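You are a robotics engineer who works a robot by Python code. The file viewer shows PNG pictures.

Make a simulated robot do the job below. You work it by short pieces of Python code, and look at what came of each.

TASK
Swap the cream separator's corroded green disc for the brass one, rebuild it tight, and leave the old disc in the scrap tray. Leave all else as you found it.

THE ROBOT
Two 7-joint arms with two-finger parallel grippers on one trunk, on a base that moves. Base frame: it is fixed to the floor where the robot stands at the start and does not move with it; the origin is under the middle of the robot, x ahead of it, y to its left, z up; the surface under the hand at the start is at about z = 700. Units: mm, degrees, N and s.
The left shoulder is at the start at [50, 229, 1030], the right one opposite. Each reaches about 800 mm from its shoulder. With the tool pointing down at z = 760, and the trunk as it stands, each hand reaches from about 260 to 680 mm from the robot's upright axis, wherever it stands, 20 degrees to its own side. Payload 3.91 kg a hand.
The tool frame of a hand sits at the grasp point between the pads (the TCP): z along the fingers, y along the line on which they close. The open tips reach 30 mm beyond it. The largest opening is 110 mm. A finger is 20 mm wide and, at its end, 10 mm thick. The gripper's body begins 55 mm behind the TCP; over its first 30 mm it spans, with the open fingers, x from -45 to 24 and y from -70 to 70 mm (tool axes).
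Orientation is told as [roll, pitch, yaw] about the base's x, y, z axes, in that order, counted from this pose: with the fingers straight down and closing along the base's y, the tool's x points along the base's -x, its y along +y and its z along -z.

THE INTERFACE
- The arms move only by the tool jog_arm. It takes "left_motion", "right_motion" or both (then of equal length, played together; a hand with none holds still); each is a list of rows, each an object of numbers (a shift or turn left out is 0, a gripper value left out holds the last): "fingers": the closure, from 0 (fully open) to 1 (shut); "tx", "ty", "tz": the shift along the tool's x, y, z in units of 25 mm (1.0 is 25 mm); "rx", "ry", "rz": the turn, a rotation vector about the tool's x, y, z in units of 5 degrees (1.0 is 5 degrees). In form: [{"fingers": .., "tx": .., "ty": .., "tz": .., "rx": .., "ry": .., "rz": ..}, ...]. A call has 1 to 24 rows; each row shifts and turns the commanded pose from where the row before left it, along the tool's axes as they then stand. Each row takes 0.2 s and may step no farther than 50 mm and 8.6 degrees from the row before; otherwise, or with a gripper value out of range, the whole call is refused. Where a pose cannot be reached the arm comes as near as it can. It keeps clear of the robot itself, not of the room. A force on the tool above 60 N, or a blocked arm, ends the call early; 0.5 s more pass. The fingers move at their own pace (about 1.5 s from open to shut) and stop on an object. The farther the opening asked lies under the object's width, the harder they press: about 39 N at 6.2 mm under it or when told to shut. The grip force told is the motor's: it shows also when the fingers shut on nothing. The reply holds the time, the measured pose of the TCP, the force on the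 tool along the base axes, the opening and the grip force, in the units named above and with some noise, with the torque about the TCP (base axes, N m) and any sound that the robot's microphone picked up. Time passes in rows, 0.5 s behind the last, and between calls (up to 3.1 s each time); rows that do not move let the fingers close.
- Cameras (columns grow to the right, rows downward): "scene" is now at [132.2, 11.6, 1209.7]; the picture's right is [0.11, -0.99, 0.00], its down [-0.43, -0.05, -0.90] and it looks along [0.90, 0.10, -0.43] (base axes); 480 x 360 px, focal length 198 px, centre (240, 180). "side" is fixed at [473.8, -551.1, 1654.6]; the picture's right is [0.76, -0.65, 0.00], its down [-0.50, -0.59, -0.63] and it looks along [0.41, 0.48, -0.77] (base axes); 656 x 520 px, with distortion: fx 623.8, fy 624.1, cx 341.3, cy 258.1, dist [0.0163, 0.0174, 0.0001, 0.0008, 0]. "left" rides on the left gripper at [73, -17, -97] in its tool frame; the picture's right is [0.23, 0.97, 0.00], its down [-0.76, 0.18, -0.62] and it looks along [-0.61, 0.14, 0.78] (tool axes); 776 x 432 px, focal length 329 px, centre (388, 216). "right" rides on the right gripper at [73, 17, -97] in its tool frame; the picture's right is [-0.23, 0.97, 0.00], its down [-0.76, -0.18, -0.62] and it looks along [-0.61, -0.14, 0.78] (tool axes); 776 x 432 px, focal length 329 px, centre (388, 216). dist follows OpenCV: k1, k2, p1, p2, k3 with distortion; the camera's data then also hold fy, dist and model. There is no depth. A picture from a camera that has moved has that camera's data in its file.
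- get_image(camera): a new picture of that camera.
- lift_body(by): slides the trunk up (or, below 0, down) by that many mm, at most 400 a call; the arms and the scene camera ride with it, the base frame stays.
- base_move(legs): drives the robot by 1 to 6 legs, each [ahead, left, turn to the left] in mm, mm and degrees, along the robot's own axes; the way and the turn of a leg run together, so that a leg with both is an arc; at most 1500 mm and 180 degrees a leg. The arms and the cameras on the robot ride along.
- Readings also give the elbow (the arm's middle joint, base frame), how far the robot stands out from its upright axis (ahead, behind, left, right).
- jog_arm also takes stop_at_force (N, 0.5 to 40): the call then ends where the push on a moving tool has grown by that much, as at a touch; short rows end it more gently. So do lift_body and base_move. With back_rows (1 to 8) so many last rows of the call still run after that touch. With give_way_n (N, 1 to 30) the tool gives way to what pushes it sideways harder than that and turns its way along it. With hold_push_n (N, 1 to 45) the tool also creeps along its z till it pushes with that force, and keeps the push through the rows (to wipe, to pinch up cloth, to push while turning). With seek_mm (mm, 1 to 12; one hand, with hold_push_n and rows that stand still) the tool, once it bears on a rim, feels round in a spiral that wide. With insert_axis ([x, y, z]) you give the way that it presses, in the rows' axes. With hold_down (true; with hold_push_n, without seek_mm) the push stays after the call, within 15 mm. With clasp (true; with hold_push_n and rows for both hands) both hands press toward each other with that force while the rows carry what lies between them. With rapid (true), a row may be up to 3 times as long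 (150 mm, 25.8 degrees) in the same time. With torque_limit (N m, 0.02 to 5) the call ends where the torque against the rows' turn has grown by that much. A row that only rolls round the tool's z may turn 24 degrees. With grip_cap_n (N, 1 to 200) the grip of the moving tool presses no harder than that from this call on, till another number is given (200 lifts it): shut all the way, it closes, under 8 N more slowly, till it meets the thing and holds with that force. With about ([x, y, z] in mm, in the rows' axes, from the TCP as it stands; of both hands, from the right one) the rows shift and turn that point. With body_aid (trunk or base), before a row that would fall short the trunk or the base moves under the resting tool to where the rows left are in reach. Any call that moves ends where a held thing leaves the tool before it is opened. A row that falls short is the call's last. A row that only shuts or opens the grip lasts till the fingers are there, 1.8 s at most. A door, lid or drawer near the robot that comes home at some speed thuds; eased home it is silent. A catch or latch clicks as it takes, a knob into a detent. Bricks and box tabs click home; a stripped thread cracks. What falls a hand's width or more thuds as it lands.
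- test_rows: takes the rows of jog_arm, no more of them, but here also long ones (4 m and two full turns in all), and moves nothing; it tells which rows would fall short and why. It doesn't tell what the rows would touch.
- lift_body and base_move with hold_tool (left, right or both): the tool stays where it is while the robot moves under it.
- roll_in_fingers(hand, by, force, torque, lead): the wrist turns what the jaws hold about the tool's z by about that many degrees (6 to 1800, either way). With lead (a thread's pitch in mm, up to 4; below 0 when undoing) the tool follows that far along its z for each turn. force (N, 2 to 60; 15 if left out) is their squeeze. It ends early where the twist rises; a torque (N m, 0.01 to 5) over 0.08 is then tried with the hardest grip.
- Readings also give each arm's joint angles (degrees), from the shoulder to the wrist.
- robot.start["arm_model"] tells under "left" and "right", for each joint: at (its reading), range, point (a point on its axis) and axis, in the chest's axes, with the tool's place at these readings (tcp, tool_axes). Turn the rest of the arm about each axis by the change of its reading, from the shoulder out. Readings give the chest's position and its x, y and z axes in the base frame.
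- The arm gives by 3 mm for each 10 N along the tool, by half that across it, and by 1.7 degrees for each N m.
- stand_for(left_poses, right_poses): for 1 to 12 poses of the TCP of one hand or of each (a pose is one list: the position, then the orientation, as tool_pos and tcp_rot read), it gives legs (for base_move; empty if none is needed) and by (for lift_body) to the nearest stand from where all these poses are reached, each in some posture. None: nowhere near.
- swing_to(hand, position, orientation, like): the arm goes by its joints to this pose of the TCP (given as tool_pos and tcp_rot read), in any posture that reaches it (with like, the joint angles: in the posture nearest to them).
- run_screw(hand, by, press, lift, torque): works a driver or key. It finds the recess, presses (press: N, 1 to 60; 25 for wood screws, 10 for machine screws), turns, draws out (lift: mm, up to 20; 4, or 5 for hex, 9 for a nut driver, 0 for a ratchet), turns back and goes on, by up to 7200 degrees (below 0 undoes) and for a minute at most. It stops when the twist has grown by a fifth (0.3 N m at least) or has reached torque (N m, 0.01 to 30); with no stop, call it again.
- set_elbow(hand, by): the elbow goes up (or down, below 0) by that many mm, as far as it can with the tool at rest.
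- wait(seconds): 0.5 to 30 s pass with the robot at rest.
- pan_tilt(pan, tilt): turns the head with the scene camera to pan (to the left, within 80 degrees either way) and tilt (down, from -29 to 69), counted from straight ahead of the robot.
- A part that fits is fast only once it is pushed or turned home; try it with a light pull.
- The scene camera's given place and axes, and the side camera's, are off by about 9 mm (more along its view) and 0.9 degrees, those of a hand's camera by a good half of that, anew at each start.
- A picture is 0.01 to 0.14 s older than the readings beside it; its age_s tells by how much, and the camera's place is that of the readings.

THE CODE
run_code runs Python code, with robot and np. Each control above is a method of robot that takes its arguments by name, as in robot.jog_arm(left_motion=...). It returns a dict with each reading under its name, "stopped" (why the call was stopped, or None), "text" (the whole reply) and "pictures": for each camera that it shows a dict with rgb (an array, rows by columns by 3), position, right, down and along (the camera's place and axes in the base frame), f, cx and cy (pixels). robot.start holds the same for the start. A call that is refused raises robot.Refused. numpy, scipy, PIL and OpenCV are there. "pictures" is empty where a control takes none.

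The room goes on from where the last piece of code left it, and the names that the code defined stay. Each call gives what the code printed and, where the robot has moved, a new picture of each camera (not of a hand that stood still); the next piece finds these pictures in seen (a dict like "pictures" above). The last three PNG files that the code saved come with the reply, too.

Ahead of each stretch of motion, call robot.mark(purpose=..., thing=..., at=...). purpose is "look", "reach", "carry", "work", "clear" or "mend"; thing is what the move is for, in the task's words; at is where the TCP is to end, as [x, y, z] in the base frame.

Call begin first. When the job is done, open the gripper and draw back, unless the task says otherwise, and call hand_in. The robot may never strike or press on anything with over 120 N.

Request:
begin()

```text
The code runs in /workdir/runs/start0.
clock: 0.0
left_tool_pos: [522.0, 216.6, 1065.7]
left_tcp_rot: [0.0, -0.1, 0.2]
left_ft_force: [-0.1, -0.1, -0.3]
left_ft_torque: [0.01, 0.03, 0.02]
left_opening: 110.1
left_grasp_force: 0.1
left_joint angles: [109.7, 32.5, -79.5, 69.9, 99.3, -115.2, 41.1]
left_elbow: [302.6, 380.7, 1124.3]
right_tool_pos: [328.4, -127.8, 1061.4]
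right_tcp_rot: [0.0, 0.1, -0.1]
right_ft_force: [-0.2, 0.0, -0.1]
right_ft_torque: [-0.03, -0.03, 0.0]
right_opening: 110.2
right_grasp_force: 0.0
right_joint angles: [107.1, 35.4, -64.6, 112.9, -60.8, 115.2, -92.6]
right_elbow: [300.8, -392.8, 1117.7]
trunk travel left (down, up): [-250.0, 253.0]
robot x, y, heading: [-2.3, -2.3, 0.1]
stands out: [570.0, 295.0, 446.0, 462.0]
chest position: [0.5, -1.1, 1030.4]
chest axes: [[1.0, 0.0, 0.0], [0.0, 1.0, 0.0], [0.0, 0.0, 1.0]]
head pan, tilt: [6.4, 25.5]
at 0 s; pictures: scene, right, left, side
```

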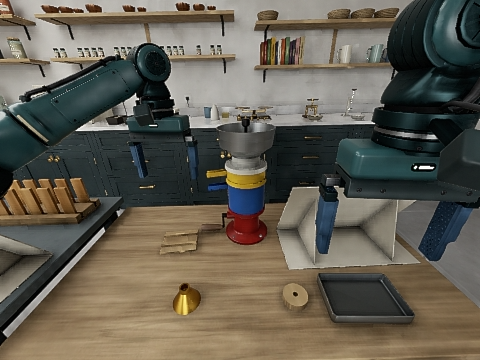

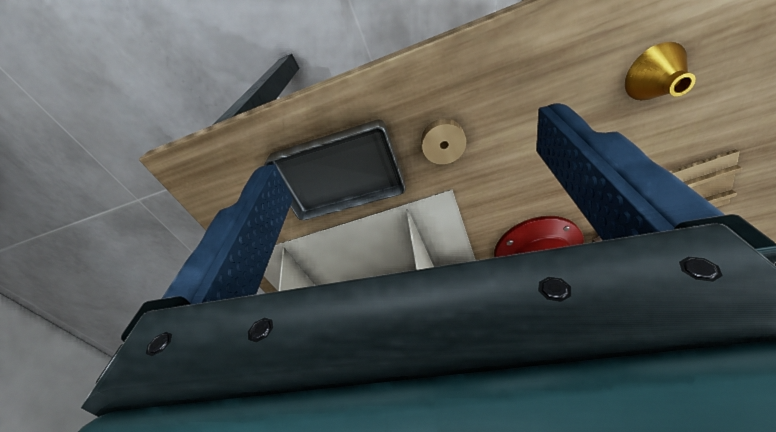

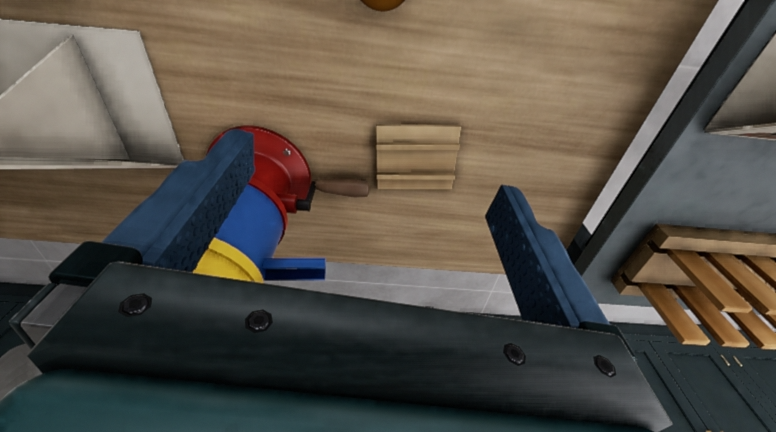

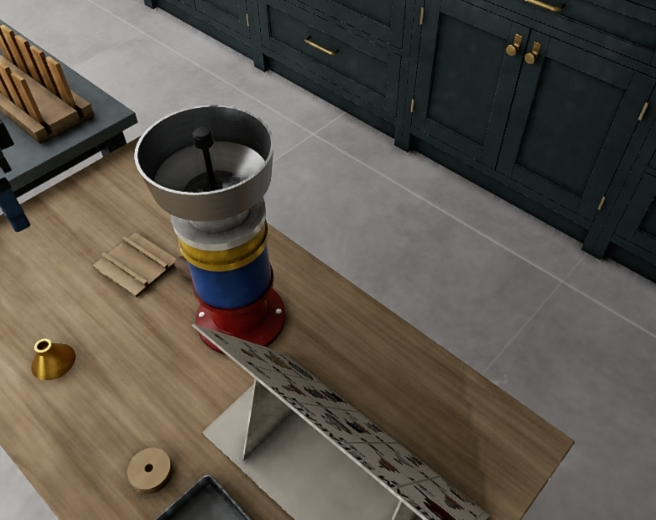

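```python
from PIL import Image
import cv2, os
print(robot.start.keys())
P=robot.start['pictures']
for k,v in P.items():
    print(k,{a:(b if a!='rgb' else b.shape) for a,b in v.items()})
def save(p,name,box=None,s=3):
    im=Image.fromarray(p['rgb'] if isinstance(p,dict) else p)
    if box: im=im.crop(box)
    im=im.resize((int(im.width*s),int(im.height*s)),Image.LANCZOS)
    im.save(name)
save(P['scene'],'a.png',(120,80,440,340),4)
save(P['side'],'b.png',(60,80,340,380),4)
save(P['side'],'c.png',(170,300,520,520),4)
print(robot.start['arm_model'])
print(robot.start['text'])
```

```text
dict_keys(['stopped', 'text', 'clock', 'left_tool_pos', 'left_tcp_rot', 'left_ft_force', 'left_ft_torque', 'left_opening', 'left_grasp_force', 'left_joint angles', 'left_elbow', 'right_tool_pos', 'right_tcp_rot', 'right_ft_force', 'right_ft_torque', 'right_opening', 'right_grasp_force', 'right_joint angles', 'right_elbow', 'trunk travel left (down, up)', 'robot x, y, heading', 'stands out', 'chest position', 'chest axes', 'head pan, tilt', 'pictures', 'arm_model'])
scene {'position': array([ 132.2,   11.6, 1209.7]), 'right': array([ 0.1117, -0.9937,  0.    ]), 'down': array([-0.4271, -0.048 , -0.9029]), 'along': array([ 0.8973,  0.1009, -0.4298]), 'f': 198.5, 'cx': 240.0, 'cy': 180.0, 'age_s': 0.024, 'rgb': (360, 480, 3)}
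right {'position': array([ 256.1, -112.1, 1158.8]), 'right': array([2.261e-01, 9.742e-01, 1.000e-04]), 'down': array([ 0.7622, -0.177 ,  0.6226]), 'along': array([ 0.6066, -0.1407, -0.7825]), 'f': 329.4, 'cx': 388.0, 'cy': 216.0, 'age_s': 0.024, 'rgb': (432, 776, 3)}
left {'position': array([ 450.5,  200. , 1164.1]), 'right': array([-2.272e-01,  9.739e-01,  4.000e-04]), 'down': array([0.7619, 0.1775, 0.6228]), 'along': array([ 0.6064,  0.1419, -0.7823]), 'f': 329.4, 'cx': 388.0, 'cy': 216.0, 'age_s': 0.016, 'rgb': (432, 776, 3)}
side {'position': array([ 473.8, -551.1, 1654.6]), 'right': array([ 0.7593, -0.6507,  0.    ]), 'down': array([-0.5037, -0.5878, -0.6331]), 'along': array([ 0.412 ,  0.4808, -0.774 ]), 'f': 623.8, 'cx': 341.3, 'cy': 258.1, 'fy': 624.1, 'dist': array([0.0163, 0.0174, 0.0001, 0.0008, 0.    ]), 'model': 'radial', 'age_s': 0.064, 'rgb': (520, 656, 3)}
{'left': {'at': [109.65, 32.47, -79.5, 69.91, 99.29, -115.17, 41.13], 'range': [[-66.0, 170.0], [-23.0, 147.0], [-147.0, 147.0], [2.0, 144.0], [-164.0, 164.0], [-115.0, 115.0], [-172.0, 172.0]], 'point': [[50.0, 164.6, 0.0], [50.0, 229.0, 0.0], [123.9, 278.9, 26.4], [305.0, 378.8, 94.9], [382.4, 337.6, 138.7], [521.6, 216.3, 225.5], [521.6, 216.3, 170.5]], 'axis': [[0.0, -1.0, 0.0], [-0.3363, 0.0, 0.9418], [-0.7945, -0.5369, -0.2837], [0.4228, -0.1538, -0.8931], [-0.6823, 0.5946, -0.4254], [-0.6569, -0.754, -0.0004], [-0.0004, -0.0002, 1.0]], 'slides': [False, False, False, False, False, False, False], 'tcp': [521.7, 216.3, 35.5], 'tool_axes': [[-1.0, -0.0012, -0.0004], [-0.0012, 1.0, 0.0002], [0.0004, 0.0002, -1.0]]}, 'right': {'at': [107.14, 35.37, -64.65, 112.91, -60.85, 115.16, -92.56], 'range': [[-66.0, 170.0], [-23.0, 147.0], [-147.0, 147.0], [2.0, 144.0], [-164.0, 164.0], [-115.0, 115.0], [-172.0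, 172.0]], 'point': [[50.0, -164.6, 0.0], [50.0, -229.0, 0.0], [122.5, -282.8, 22.3], [299.0, -393.7, 85.8], [320.2, -311.8, 135.4], [328.6, -127.4, 222.2], [328.5, -127.4, 167.2]], 'axis': [[0.0, -1.0, 0.0], [0.2947, 0.0, -0.9556], [0.7792, -0.5788, 0.2403], [-0.5031, -0.3492, 0.7905], [0.0409, 0.9041, 0.4253], [-0.999, 0.045, 0.0003], [-0.0003, 0.0002, -1.0]], 'slides': [False, False, False, False, False, False, False], 'tcp': [328.5, -127.4, 32.2], 'tool_axes': [[-1.0, 0.0004, 0.0003], [0.0004, 1.0, 0.0002], [-0.0003, 0.0002, -1.0]]}}
clock: 0.0
left_tool_pos: [522.0, 216.6, 1065.7]
left_tcp_rot: [0.0, -0.1, 0.2]
left_ft_force: [-0.1, -0.1, -0.3]
left_ft_torque: [0.01, 0.03, 0.02]
left_opening: 110.1
left_grasp_force: 0.1
left_joint angles: [109.7, 32.5, -79.5, 69.9, 99.3, -115.2, 41.1]
left_elbow: [302.6, 380.7, 1124.3]
right_tool_pos: [328.4, -127.8, 1061.4]
right_tcp_rot: [0.0, 0.1, -0.1]
right_ft_force: [-0.2, 0.0, -0.1]
right_ft_torque: [-0.03, -0.03, 0.0]
right_opening: 110.2
right_grasp_force: 0.0
right_joint angles: [107.1, 35.4, -64.6, 112.9, -60.8, 115.2, -92.6]
right_elbow: [300.8, -392.8, 1117.7]
trunk travel left (down, up): [-250.0, 253.0]
robot x, y, heading: [-2.3, -2.3, 0.1]
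stands out: [570.0, 295.0, 446.0, 462.0]
chest position: [0.5, -1.1, 1030.4]
chest axes: [[1.0, 0.0, 0.0], [0.0, 1.0, 0.0], [0.0, 0.0, 1.0]]
head pan, tilt: [6.4, 25.5]
at 0 s; pictures: a.png, b.png, c.png
```

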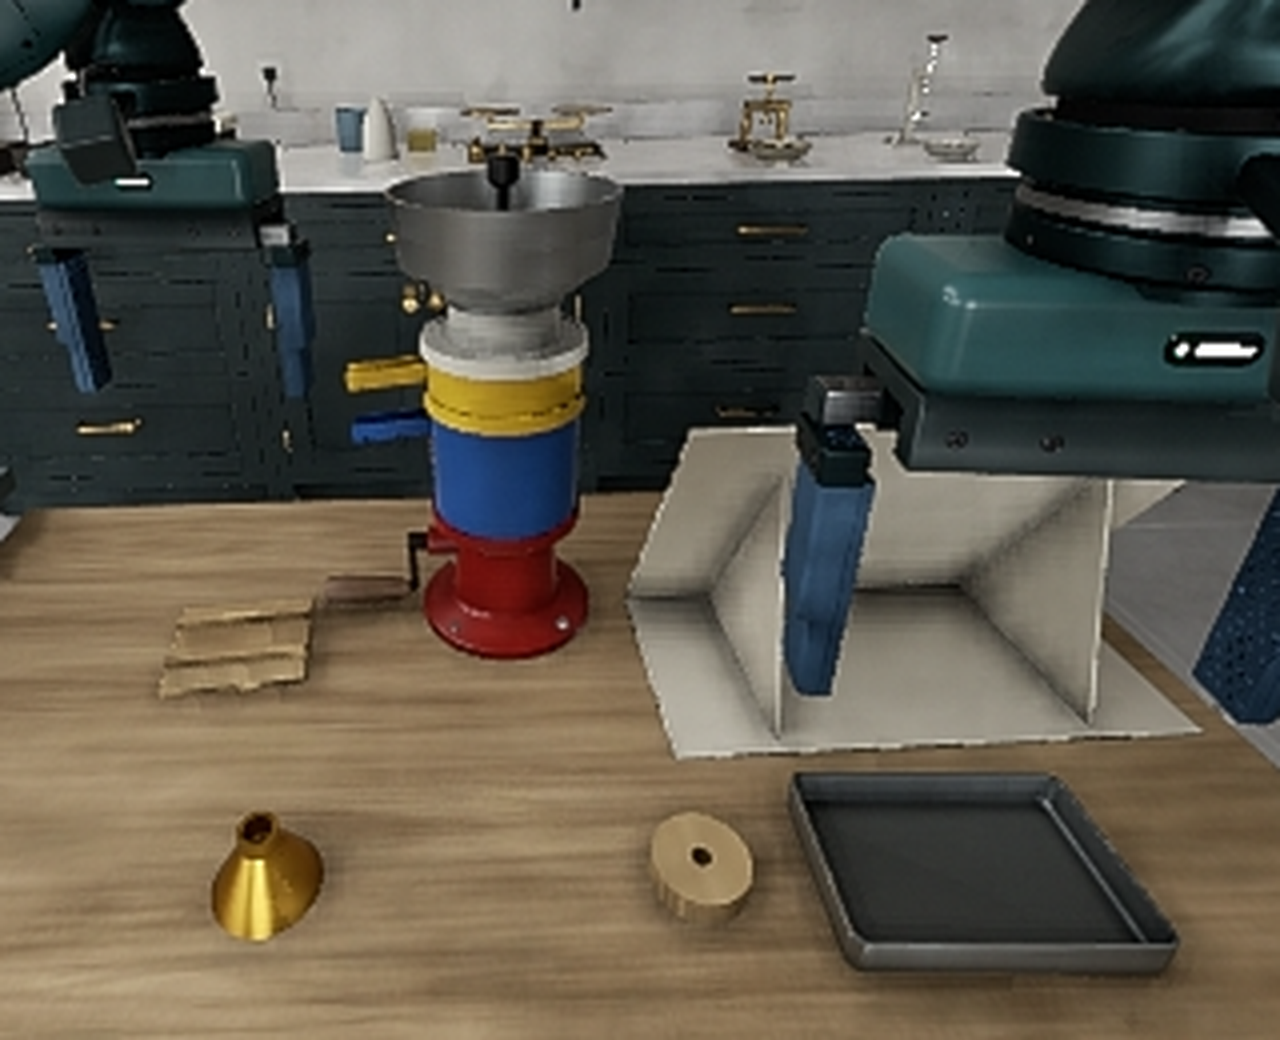

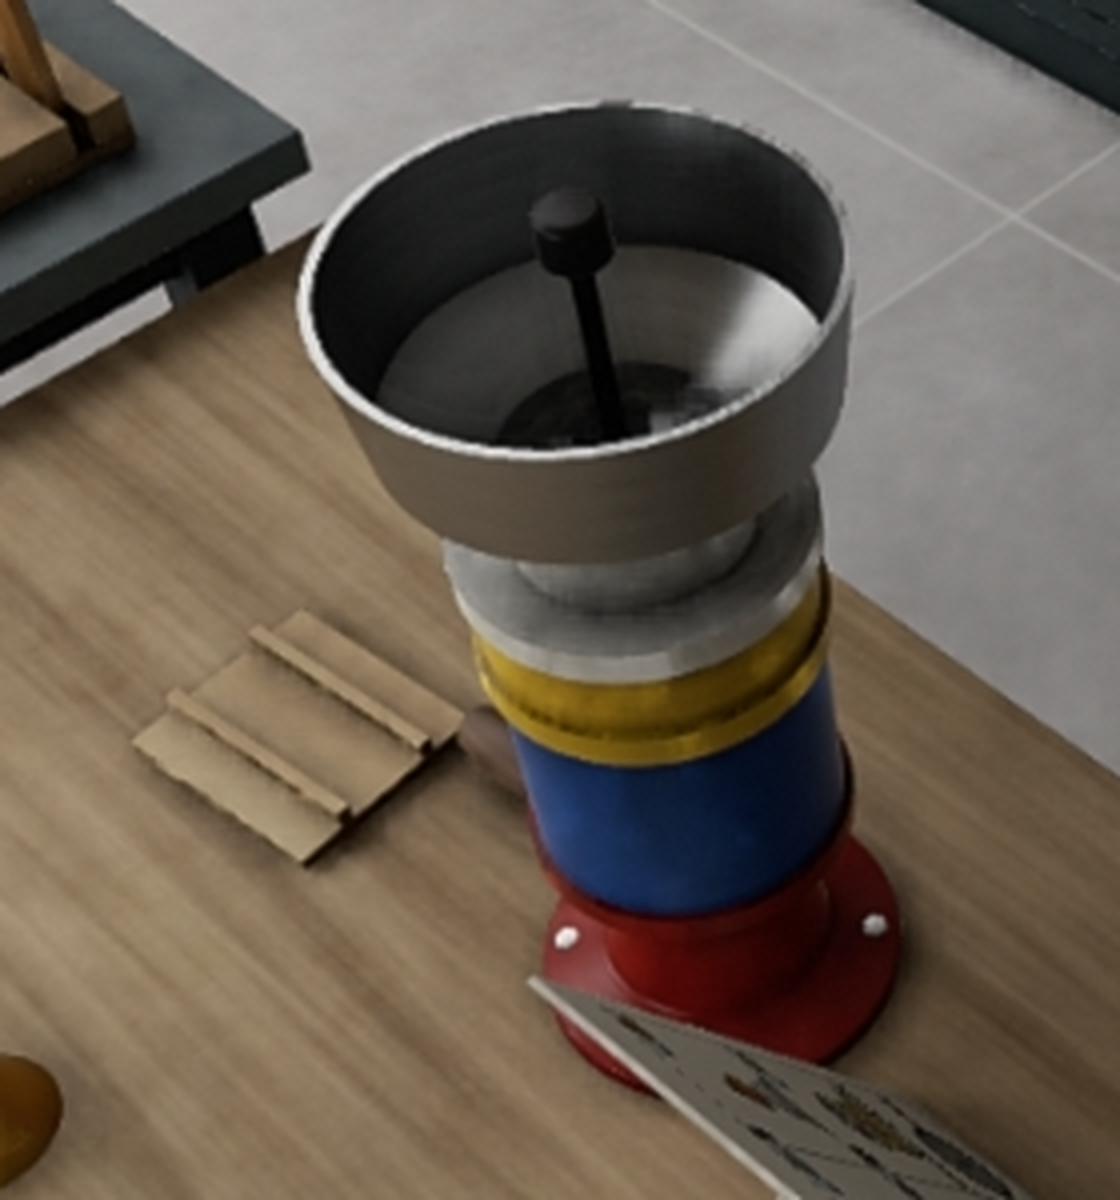

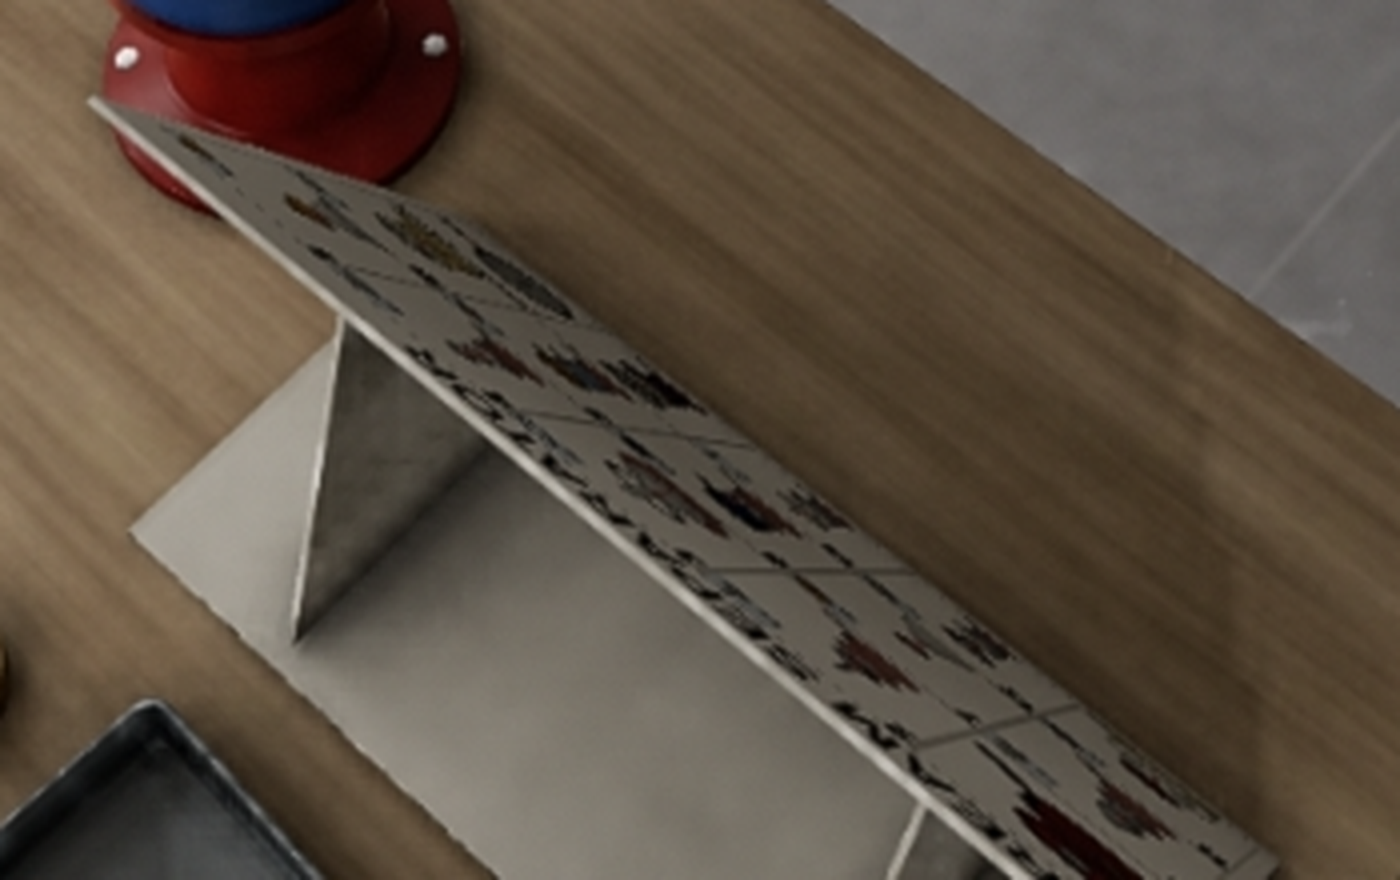

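```python
from scipy.spatial.transform import Rotation as Rot
from scipy.optimize import least_squares
def ray(p,u,v):
    if 'dist' in p:
        K=np.array([[p['f'],0,p['cx']],[0,p.get('fy',p['f']),p['cy']],[0,0,1]])
        x,y=cv2.undistortPoints(np.array([[[u,v]]],float),K,np.array(p['dist']))[0,0]
    else:
        x,y=(u-p['cx'])/p['f'],(v-p['cy'])/p['f']
    d=np.array(p['along'])+x*np.array(p['right'])+y*np.array(p['down'])
    return np.array(p['position'],float),d/np.linalg.norm(d)
def onz(p,u,v,z):
    o,d=ray(p,u,v); return o+d*(z-o[2])/d[2]
def proj(p,X):
    X=np.atleast_2d(np.array(X,float))-p['position']
    z=X@p['along']; x=X@p['right']/z; y=X@p['down']/z
    if 'dist' in p:
        k1,k2,p1,p2,k3=p['dist']; r2=x*x+y*y; c=1+k1*r2+k2*r2**2+k3*r2**3
        x,y=x*c+2*p1*x*y+p2*(r2+2*x*x), y*c+p1*(r2+2*y*y)+2*p2*x*y
    return np.stack([p['cx']+p['f']*x,p['cy']+p.get('fy',p['f'])*y],1)
def tri(*obs):
    A=np.zeros((3,3));b=np.zeros(3);R=[]
    for p,u,v in obs:
        o,d=ray(p,u,v);M=np.eye(3)-np.outer(d,d);A+=M;b+=M@o;R.append((o,M))
    X=np.linalg.solve(A,b)
    return X.round(1),[round(float(np.linalg.norm(M@(X-o))),1) for o,M in R]
np.set_printoptions(suppress=True,precision=1,linewidth=150)
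S,D,L,R_=P['scene'],P['side'],P['left'],P['right']
print('knob',tri((S,120+503/4,80+158/4),(D,60+567/4,80+210/4)))
print('puck',tri((S,120+702/4,80+856/4),(D,149,467.5),(R_,444,145)))
print('brass top',tri((S,120+257/4,80+826/4),(D,43,345),(R_,683,84)))
print('chart top left',tri((S,120+690/4,80+430/4),(D,170+90/4,300+100/4)))
print('chart base near left',tri((S,120+677/4,80+757/4),(D,170+131/4,300+530/4),(R_,453,190)))
for n,(u,v) in dict(rack1=(160,695),rack2=(305,680),rack3=(315,597),rack4=(185,605),tray1=(793,775),tray2=(1055,775),tray3=(1178,940),tray4=(850,945),ch1=(628,597),ch2=(1200,730),base=(505,655)).items():
    print(n,onz(S,120+u/4,80+v/4,700))
for n,(u,v) in dict(t1=(574,441),t2=(135,140),t3=(0,445),t4=(522,520)).items(): print(n,onz(D,u,v,700))
for n,(u,v) in dict(t1=(140,158),t2=(530,0),t3=(260,280)).items(): print(n,onz(R_,u,v,700))
for n,(u,v) in dict(t1=(122,207),t2=(0,355),t3=(480,305)).items(): print(n,onz(S,u,v,700))
```

```text
knob (array([ 758.6,   65.3, 1117. ]), [1.6, 1.6])
puck (array([483.8, -89.2, 722. ]), [4.3, 3.3, 7.3])
brass top (array([451.3, 192.1, 756. ]), [4.7, 3.5, 7.3])
chart top left (array([620.5, -77.1, 960.1]), [1.2, 1.2])
chart base near left (array([577.7, -84.8, 702.7]), [5.1, 4.0, 8.8])
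rack1 [594.2 333.7 700. ]
rack2 [624.1 218.  700. ]
rack3 [731. 242. 700.]
rack4 [705.4 363.5 700. ]
tray1 [ 572.5 -175.   700. ]
tray2 [ 594.4 -370.2  700. ]
tray3 [ 476.5 -381.6  700. ]
tray4 [ 450.9 -180.3  700. ]
ch1 [765.3 -63.4 700. ]
ch2 [ 652.  -507.6  700. ]
base [673.  50. 700.]
t1 [1018.3 -483.3  700. ]
t2 [847.9 625.5 700. ]
t3 [325.  103.4 700. ]
t4 [ 860.4 -506.7  700. ]
t1 [ 411.5 -545.6  700. ]
t2 [334.8  40.2 700. ]
t3 [ 718.5 -496.1  700. ]
t1 [845.  643.5 700. ]
t2 [292.6 535.5 700. ]
t3 [ 521.9 -565.7  700. ]
at 0 s; pictures: none, as the robot has not moved
```

```python
imgs=[robot.get_image(camera='side')['pictures']['side'] for i in range(8)]
avg=np.mean([i['rgb'].astype(float) for i in imgs],0).astype(np.uint8)
Davg=dict(D);Davg['rgb']=avg
TL=np.array([620.5,-77.1,960.1]); 
print(onz(D,170+470/4,300+215/4,703), onz(D,170+1280/4,300+868/4,703), onz(D,170+930/4,300+800/4,960))
BL=onz(D,170+470/4,300+215/4,703); BR=onz(D,170+1280/4,300+868/4,703)
e1=(BR-BL)/np.linalg.norm(BR-BL); e2=(BL-TL); e2-=e1*(e2@e1); h=np.linalg.norm(e2); e2/=h
print(e1*100,e2*100,h)
uu,vv=np.meshgrid(np.arange(480,-20,-0.4),np.arange(-20,h+20,0.4))
X=TL+uu[...,None]*e1+vv[...,None]*e2
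m=proj(D,X.reshape(-1,3)).reshape(uu.shape+(2,)).astype(np.float32)
out=cv2.remap(avg,m[...,0],m[...,1],cv2.INTER_CUBIC)
out=np.clip(out.astype(float)*1.7,0,255).astype(np.uint8)
Image.fromarray(out).save('a.png')
save(L,'b.png',(500,0,776,360),3)
save(S,'c.png',(0,150,160,360),5)
```

```text
[768.1 -62.9 703. ] [ 826.8 -473.9  703. ] [ 672.6 -421.4  960. ]
[ 14.1 -99.    0. ] [ 49.4   7.1 -86.6] 296.7133337724335
at 0 s; pictures: a.png, b.png, c.png
```

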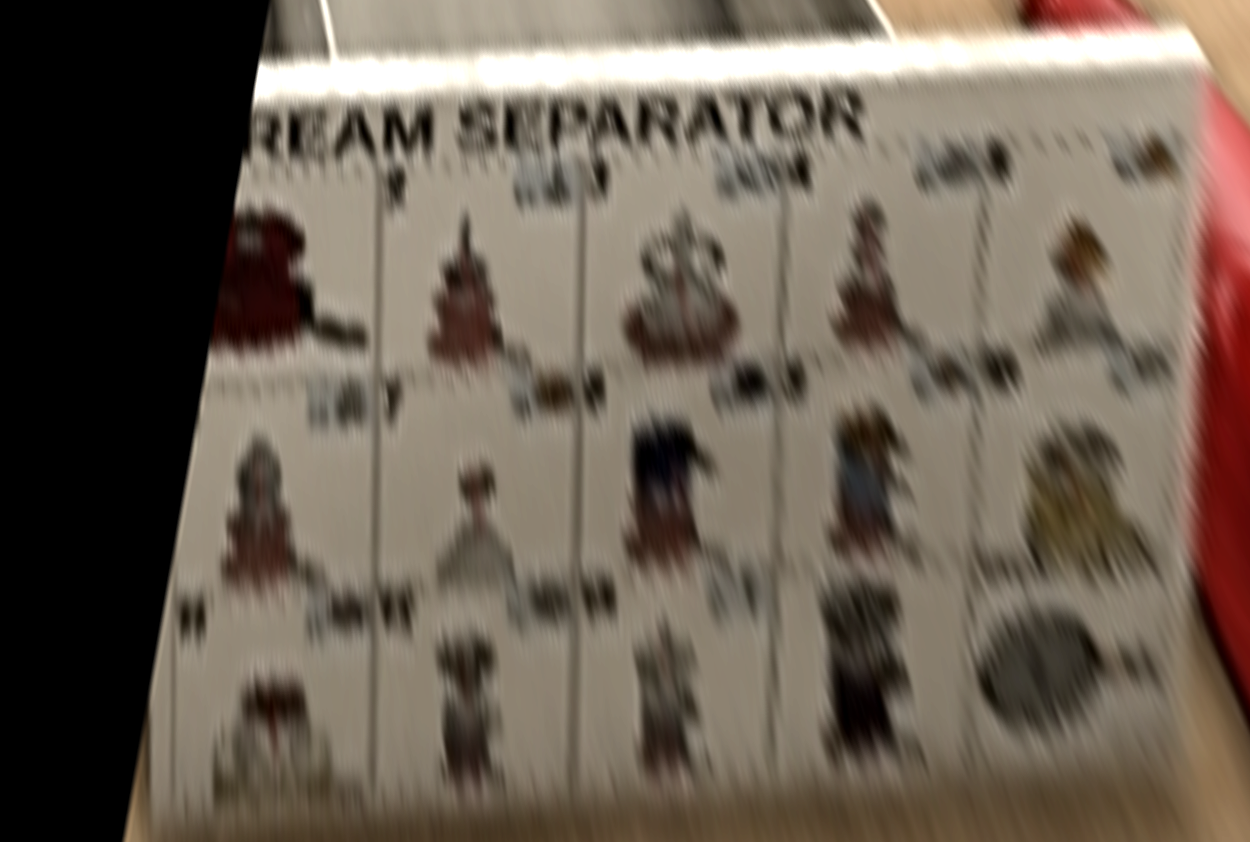

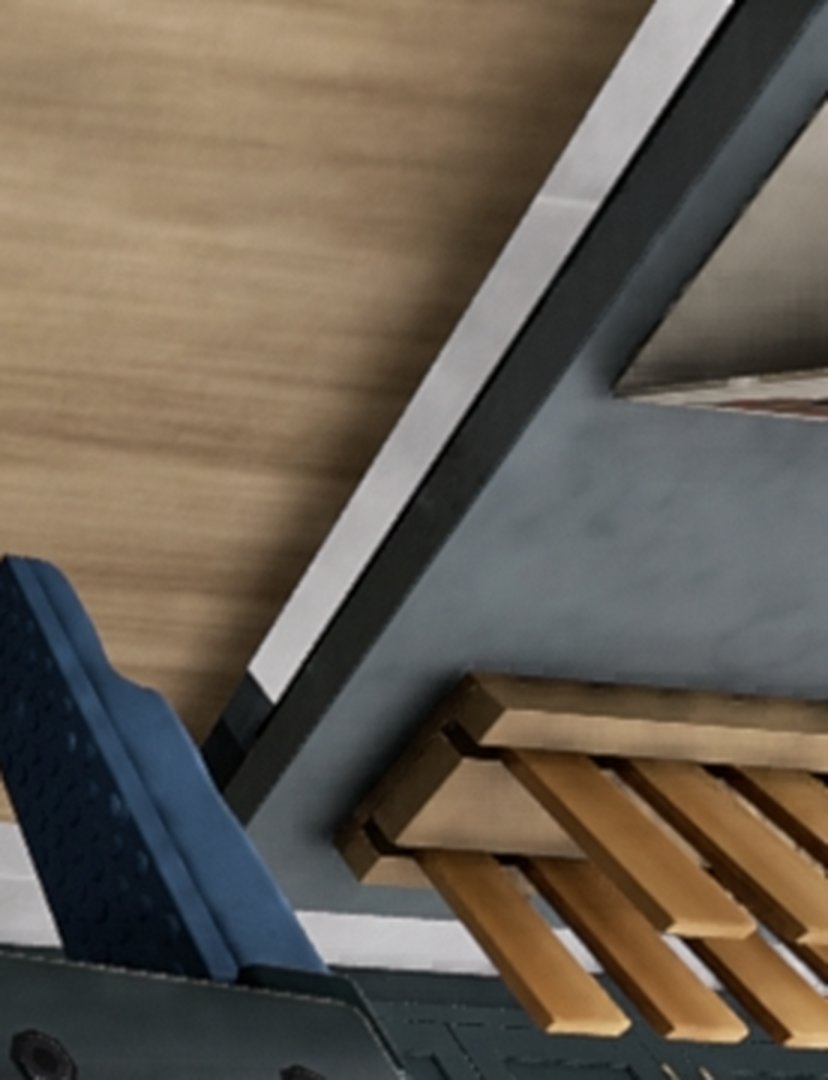

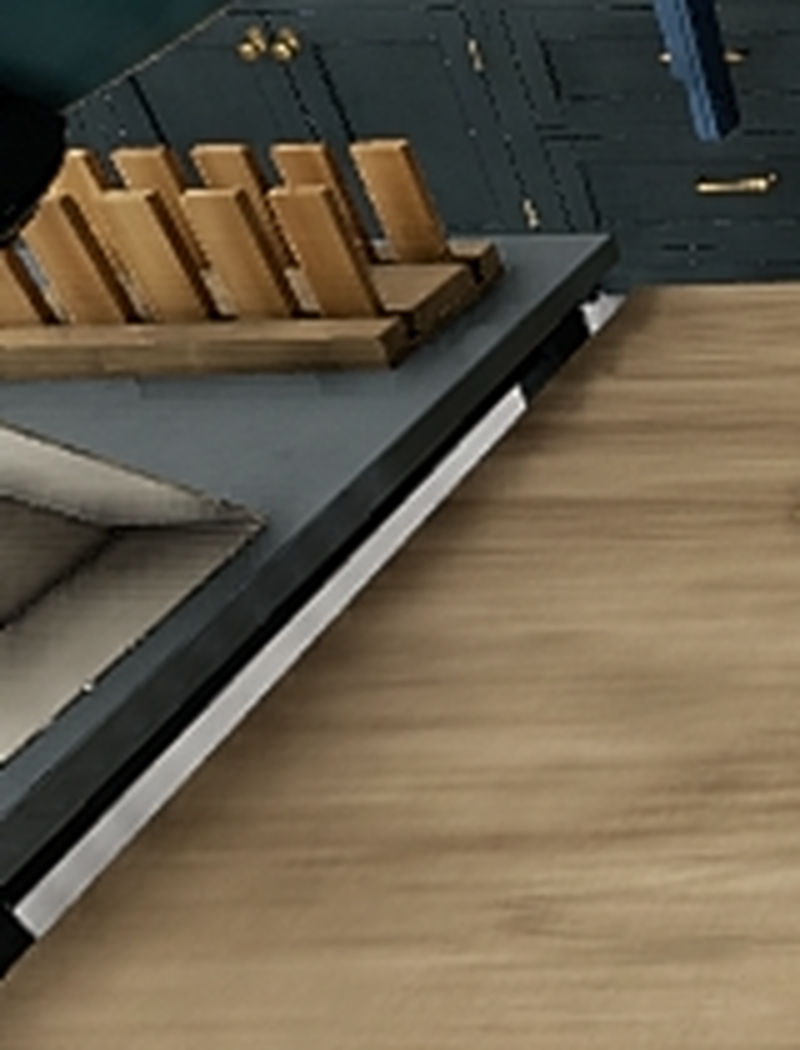

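```python
robot.mark(purpose='look',thing='table edge and the room for the base',at=[328,-128,1061])
r=robot.pan_tilt(pan=0,tilt=62)
print(r['text'])
p=robot.get_image(camera='scene')['pictures']['scene']; S2=p
save(p,'a.png',None,2.5)
for z in (1100,950,850):
  print(robot.stand_for(left_poses=[[758,65,z,0,0,0]])['text'] )
```

```text
clock: 1.4
left_tool_pos: [522.0, 216.6, 1065.7]
left_tcp_rot: [0.0, -0.1, 0.2]
left_ft_force: [-0.3, 0.2, -0.2]
left_ft_torque: [0.0, 0.0, 0.0]
left_opening: 110.1
left_grasp_force: 0.0
left_joint angles: [109.7, 32.5, -79.5, 69.9, 99.3, -115.2, 41.1]
left_elbow: [302.6, 380.7, 1124.3]
right_tool_pos: [328.4, -127.7, 1061.4]
right_tcp_rot: [0.0, 0.1, -0.1]
right_ft_force: [0.3, 0.4, 0.2]
right_ft_torque: [-0.02, 0.01, 0.02]
right_opening: 110.2
right_grasp_force: 0.0
right_joint angles: [107.1, 35.4, -64.6, 112.9, -60.8, 115.2, -92.6]
right_elbow: [300.8, -392.8, 1117.7]
trunk travel left (down, up): [-250.0, 253.0]
robot x, y, heading: [-2.3, -2.3, 0.1]
stands out: [570.0, 295.0, 446.0, 462.0]
chest position: [0.5, -1.1, 1030.4]
chest axes: [[1.0, 0.0, 0.0], [0.0, 1.0, 0.0], [0.0, 0.0, 1.0]]
head pan, tilt: [0.0, 62.0]
legs: [[75.0, 0.0, 0.0], [0.0, 0.0, -60.0]]
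by: 100.0
legs: [[75.0, 0.0, 0.0], [0.0, 0.0, -60.0]]
by: 0.0
legs: [[75.0, 0.0, 0.0], [0.0, 0.0, -60.0]]
by: 0.0
at 1 s; pictures: scene, side, a.png
```

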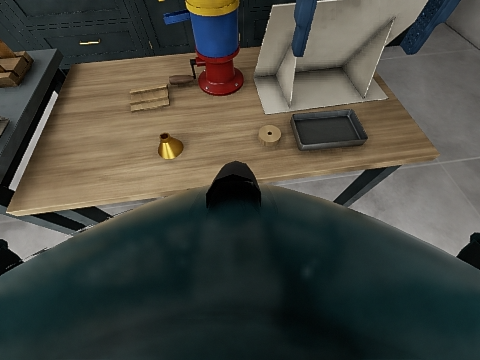

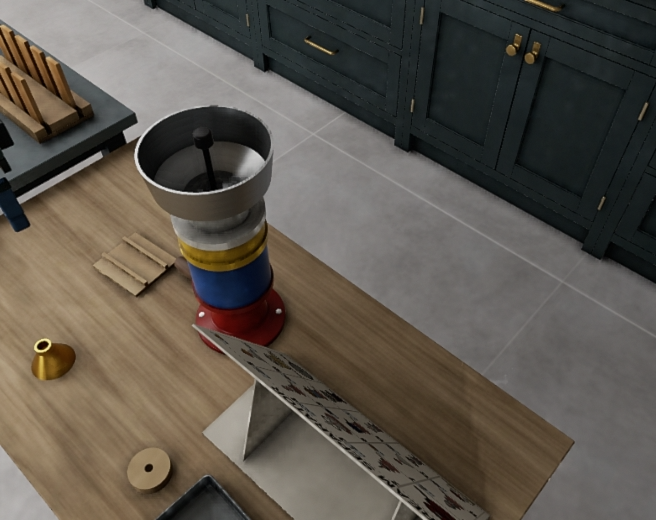

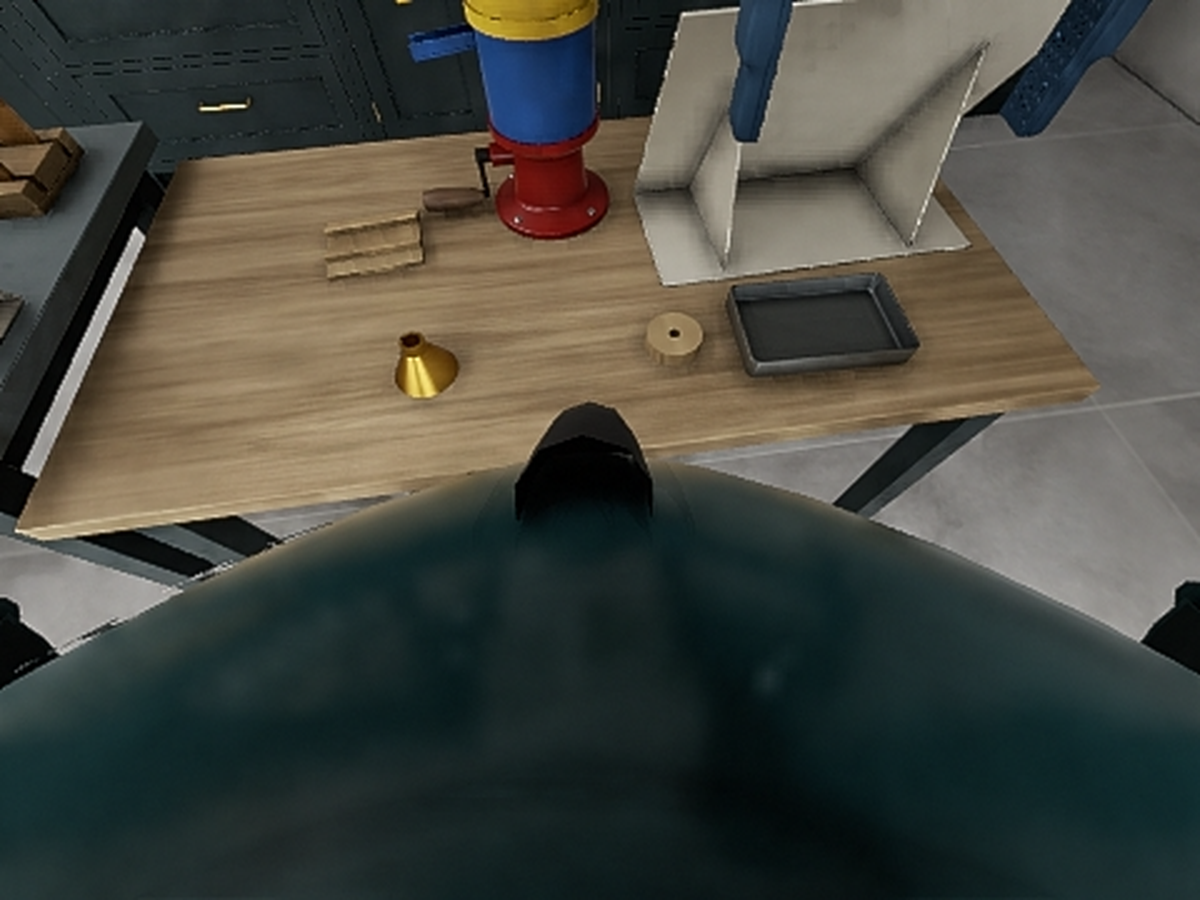

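```python
R0=np.diag([-1.,1,-1])
def Rm(rpy): return Rot.from_euler('xyz',rpy,degrees=True).as_matrix()@R0
def rpy_of(R): return Rot.from_matrix(R@R0).as_euler('xyz',degrees=True)
ST=dict(r)
def upd(r):
    ST.update({k:v for k,v in r.items() if k!='pictures'}); return r
def pose(h): return np.array(ST[h+'_tool_pos'],float),Rm(ST[h+'_tcp_rot'])
def row(p0,Ra,p1,Rb,f=None):
    t=Ra.T@(np.array(p1,float)-p0)/25; w=Rot.from_matrix(Ra.T@Rb).as_rotvec(degrees=True)/5
    d=dict(tx=float(t[0]),ty=float(t[1]),tz=float(t[2]),rx=float(w[0]),ry=float(w[1]),rz=float(w[2]))
    if f is not None: d['fingers']=float(f)
    return d
def test(h,*poses):
    p,Ra=pose(h);rows=[]
    for q in poses:
        Rb=Rm(q[3:]);rows.append(row(p,Ra,q[:3],Rb));p,Ra=np.array(q[:3],float),Rb
    return robot.test_rows(**{h+'_motion':rows})
t=test('right',[328,-128,750,0,0,0],[300,-50,700,0,0,0],[250,-50,700,0,0,0],[200,-50,700,0,0,0],[150,-50,700,0,0,0],[100,-50,700,0,0,0])
print(t)
```

```text
{'stopped': None, 'text': "right hand would fall short: row 4, 5, 6 (row 4: the arm would meet the robot's body; short by 6.0 mm and 0.0 degrees; no clear posture reaches the last pose from here; it does with the base -141.0 mm ahead and 141.0 to the left; with body_aid the robot looks for a place from which the rows are in reach)", 'right hand would fall short': "row 4, 5, 6 (row 4: the arm would meet the robot's body; short by 6.0 mm and 0.0 degrees; no clear posture reaches the last pose from here; it does with the base -141.0 mm ahead and 141.0 to the left; with body_aid the robot looks for a place from which the rows are in reach)", 'pictures': {}}
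at 1 s; pictures: scene, side
```

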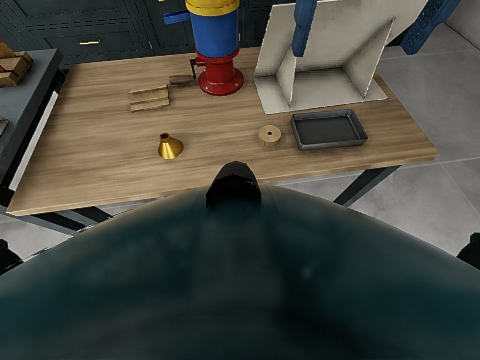

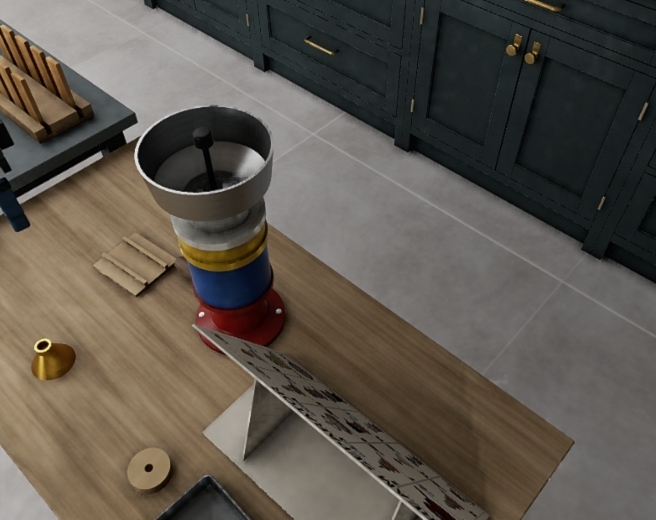

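```python
import re
def probe(h,pre,end):
    t=test(h,*pre,end)['text']
    return t[:230]
for z in (850,780,700,620,550):
    # tool pointing back at the body, tilted
    pre=[[380,-200,900,0,0,0],[300,-100,z,30,30,0],[260,0,z,30,40,0]]
    print(z,probe('right',pre,[0,0,z,30,40,0]))
for z in (850,780,700,620,550):
    pre=[[380,-250,900,0,0,0],[330,-250,z,60,0,0],[300,-50,z,80,0,45]]
    print(z,probe('right',pre,[300-300*.707,-50+300*.707*0,z,80,0,45]))
```

```text
850 right hand would fall short: row 4 (row 4: the arm would meet the robot's body; short by 154.0 mm and 0.0 degrees; no clear posture reaches the last pose from here; it does with the base -200.0 mm ahead and 0.0 to the left; with b
780 right hand would fall short: row 4 (row 4: the arm would meet the robot's body; short by 154.0 mm and 0.0 degrees; no clear posture reaches the last pose from here; it does with the base -141.0 mm ahead and 141.0 to the left; with
700 right hand would fall short: row 4 (row 4: the arm would meet the robot's body; short by 209.0 mm and 0.0 degrees; no clear posture reaches the last pose from here; it does with the base -200.0 mm ahead and 0.0 to the left and the
620 right hand would fall short: row 4 (row 4: the arm would meet the robot's body; short by 251.0 mm and 0.0 degrees; no clear posture reaches the last pose from here; it does with the base 300.0 mm ahead and 0.0 to the left; with bo
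550 right hand would fall short: row 3, 4 (row 3: the arm would meet the robot's body; short by 12.0 mm and 1.0 degrees; no clear posture reaches the last pose from here; it does with the base 300.0 mm ahead and 0.0 to the left; with 
850 right hand would fall short: row 2, 4 (row 2: joint 7 at its end (1 is at the shoulder); short by 5.0 mm and 4.0 degrees; no clear posture reaches the last pose from here; it does with the base -100.0 mm ahead and 0.0 to the left;
780 right hand would fall short: row 2, 4 (row 2: joint 7 at its end (1 is at the shoulder); short by 17.0 mm and 8.0 degrees; no clear posture reaches the last pose from here; it does with the base -71.0 mm ahead and 71.0 to the left
700 right hand would fall short: row 2, 3, 4 (row 2: joint 7 at its end (1 is at the shoulder); short by 3.0 mm and 1.0 degrees; no clear posture reaches the last pose from here; it does with the base -100.0 mm ahead and 0.0 to the le
620 right hand would fall short: row 2, 3, 4 (row 2: joint 7 at its end (1 is at the shoulder); short by 47.0 mm and 10.0 degrees; no clear posture reaches the last pose from here; it does with the base 0.0 mm ahead and 200.0 to the l
550 right hand would fall short: row 2, 3, 4 (row 2: joint 7 at its end (1 is at the shoulder); short by 88.0 mm and 16.0 degrees; no clear posture reaches the last pose from here; it does with the base 0.0 mm ahead and 200.0 to the l
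at 1 s; pictures: scene, side
```

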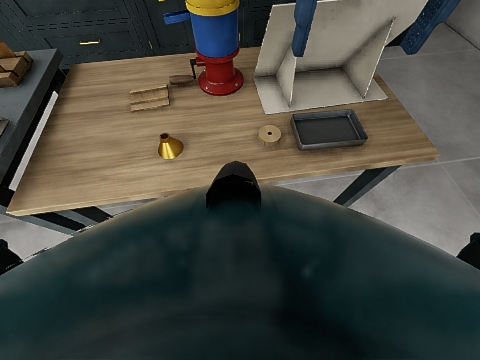

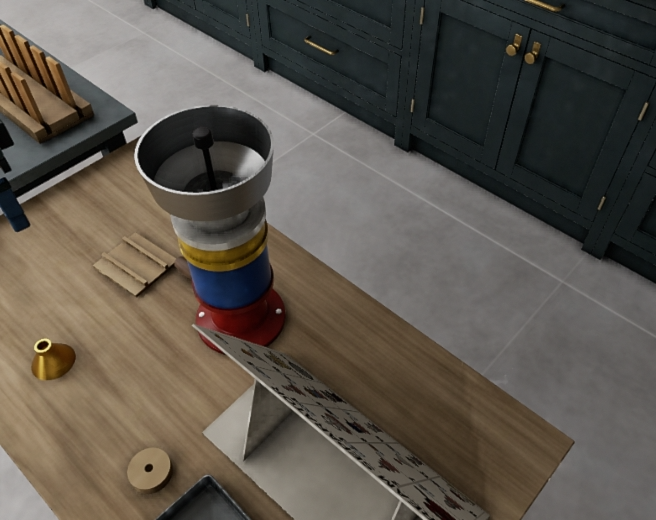

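```python
from scipy.spatial.transform import Slerp
def short(r,h=None):
    s='t=%s stopped=%s'%(r.get('clock'),r.get('stopped'))
    for hh in ([h] if h else ['left','right']):
        s+='\n %s pos %s rot %s F %s T %s open %s grip %s q %s'%(hh,np.array(r[hh+'_tool_pos']),np.array(r[hh+'_tcp_rot']),np.array(r[hh+'_ft_force']),list(map(float,r[hh+'_ft_torque'])),r[hh+'_opening'],r[hh+'_grasp_force'],np.array(r[hh+'_joint angles']))
    known=('clock','left_','right_','trunk travel','robot x','stands out','chest','head pan')
    for l in r['text'].split('\n'):
        if not l.startswith(known): s+='\n  >> '+l
    print(s)
def plan(h,wps,step=40,rot=8.0,f=None,rad=30,ease=True,n=None,start=None):
    """wps: list of [x,y,z,(r,p,y)] ; rounded corners, eased ends -> list of poses"""
    p,Ra=start if start is not None else pose(h)
    Ps=[p];Rs=[Ra]
    for w in wps:
        Ps.append(np.array(w[:3],float)); Rs.append(Rm(w[3:6]) if len(w)>=6 else Rs[-1])
    cost=[0]
    for i in range(1,len(Ps)):
        a=np.degrees(Rot.from_matrix(Rs[i-1].T@Rs[i]).magnitude())
        cost.append(cost[-1]+max(np.linalg.norm(Ps[i]-Ps[i-1])/step,a/rot,1e-3))
    cost=np.array(cost);Ps=np.array(Ps);sl=Slerp(cost,Rot.from_matrix(np.array(Rs)))
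    lin=lambda s:np.array([np.interp(s,cost,Ps[:,k]) for k in range(3)])
    def at(s):
        for i in range(1,len(Ps)-1):
            la=np.linalg.norm(Ps[i]-Ps[i-1]);lb=np.linalg.norm(Ps[i+1]-Ps[i])
            if la<1e-6 or lb<1e-6: continue
            sa=cost[i]-(cost[i]-cost[i-1])*min(.5,rad/la); sb=cost[i]+(cost[i+1]-cost[i])*min(.5,rad/lb)
            if sa<s<sb:
                t=(s-sa)/(sb-sa) if False else (0.5*(s-sa)/(cost[i]-sa) if s<cost[i] else 0.5+0.5*(s-cost[i])/(sb-cost[i]))
                return (1-t)**2*lin(sa)+2*t*(1-t)*Ps[i]+t*t*lin(sb)
        return lin(s)
    N=n or int(np.ceil(cost[-1]+(1.0 if ease and cost[-1]>1.5 else 0)))
    N=max(N,1)
    w=np.ones(N)
    if ease and N>=3: w[0]=w[-1]=.5
    ss=np.cumsum(w)/w.sum()*cost[-1]
    return [(at(s),sl(min(s,cost[-1])).as_matrix()) for s in ss]
def rows_of(h,poses,f=None,start=None):
    p,Ra=start if start is not None else pose(h);rows=[]
    for q,Rb in poses:
        rows.append(row(p,Ra,q,Rb,f));p,Ra=q,Rb
    return rows
def fo(mm): return float(np.clip(1-mm/110,0,1))
LAST={}
def go(h,wps,step=40,rot=8.0,f=None,rad=30,ease=True,still=0,quiet=False,**kw):
    rows=rows_of(h,plan(h,wps,step,rot,rad=rad,ease=ease),f)+[{'tx':0.}]*still
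    k=int(np.ceil(len(rows)/24));m=int(np.ceil(len(rows)/k))
    for i in range(0,len(rows),m):
        r=upd(robot.jog_arm(**{h+'_motion':rows[i:i+m]},**kw))
        if r['stopped']: break
    if not quiet: short(r,h)
    return r
def chk(h,wps):
    ps=plan(h,wps,step=1e9,rot=1e9,n=1) if False else None
    p,Ra=pose(h);rows=[]
    for q in wps:
        Rb=Rm(q[3:6]) if len(q)>=6 else Ra
        rows.append(row(p,Ra,q[:3],Rb));p,Ra=np.array(q[:3],float),Rb
    print(robot.test_rows(**{h+'_motion':rows})['text'])
def pic(c): return robot.get_image(camera=c)['pictures'][c]
robot.mark(purpose='look',thing='assembly sheet',at=[500,-280,1130])
r=upd(robot.lift_body(by=170));print(r['text'])
chk('right',[[420,-220,1170,0,0,-85],[500,-280,1130,0,0,-170]])
```

```text
clock: 4.0
left_tool_pos: [521.5, 217.9, 1235.1]
left_tcp_rot: [0.0, -0.1, 0.2]
left_ft_force: [-0.6, 0.9, 0.5]
left_ft_torque: [0.0, -0.01, 0.0]
left_opening: 110.1
left_grasp_force: 0.0
left_joint angles: [110.0, 32.4, -79.7, 69.6, 99.5, -115.2, 41.0]
left_elbow: [303.5, 376.4, 1293.9]
right_tool_pos: [328.4, -126.0, 1232.0]
right_tcp_rot: [0.0, 0.1, -0.1]
right_ft_force: [0.0, 0.0, 0.6]
right_ft_torque: [0.04, -0.03, 0.03]
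right_opening: 110.2
right_grasp_force: 0.1
right_joint angles: [107.3, 35.3, -64.5, 112.7, -60.7, 115.4, -92.6]
right_elbow: [298.2, -392.6, 1282.6]
trunk travel left (down, up): [-420.0, 83.0]
robot x, y, heading: [-2.3, -2.3, 0.1]
stands out: [570.0, 295.0, 446.0, 461.0]
chest position: [-0.3, -0.5, 1198.1]
chest axes: [[1.0, 0.0, -0.0001], [0.0, 1.0, 0.0], [0.0001, 0.0, 1.0]]
head pan, tilt: [0.0, 62.0]
every row is in reach
at 4 s; pictures: scene, right, left, side
```

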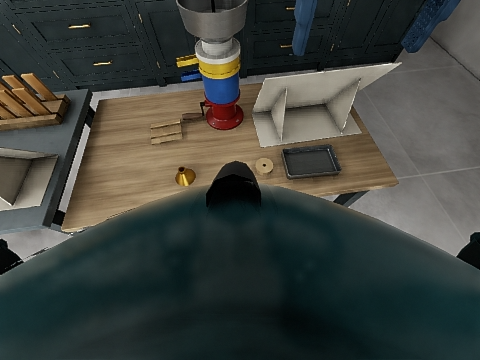

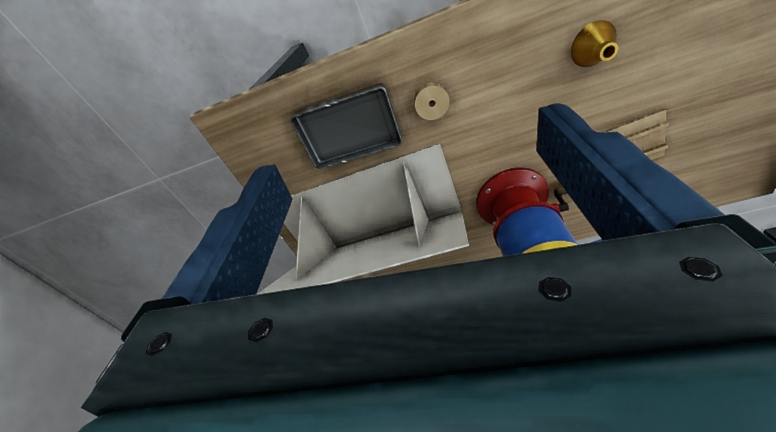

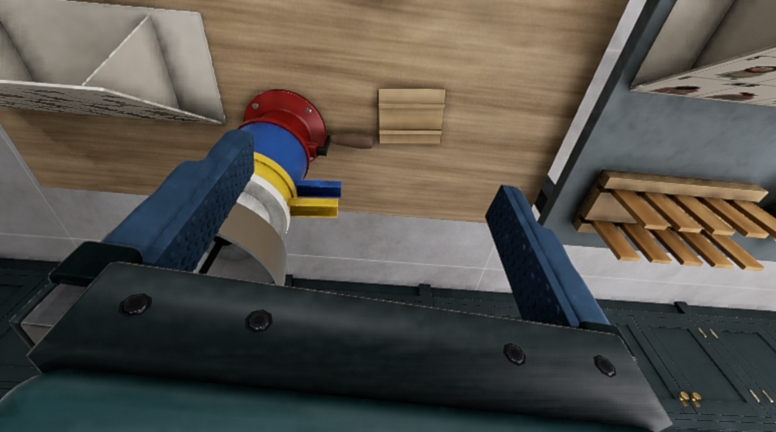

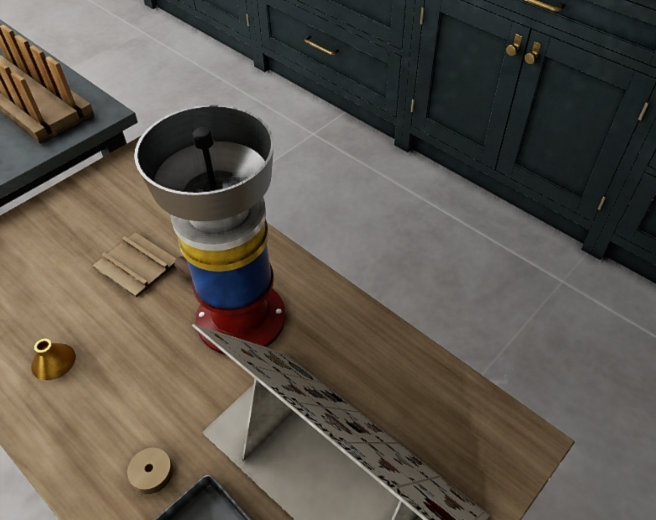

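```python
V1=dict(seen)
r=go('right',[[370,-180,1210,0,0,-85],[410,-230,1180,0,0,-170]],rot=8.4)
```

```text
t=8.9 stopped=None
 right pos [ 410.7 -230.4 1177.4] rot [   0.2    0.2 -170.1] F [ 0.   0.4 -0.3] T [-0.01, 0.03, 0.02] open 110.2 grip 0.0 q [ 129.9   50.8 -109.   106.5  -63.2   95.4   42.7]
  >> right joints allow a turn about the tool's z of: [140.0, -220.0]
at 9 s; pictures: scene, right, side
```

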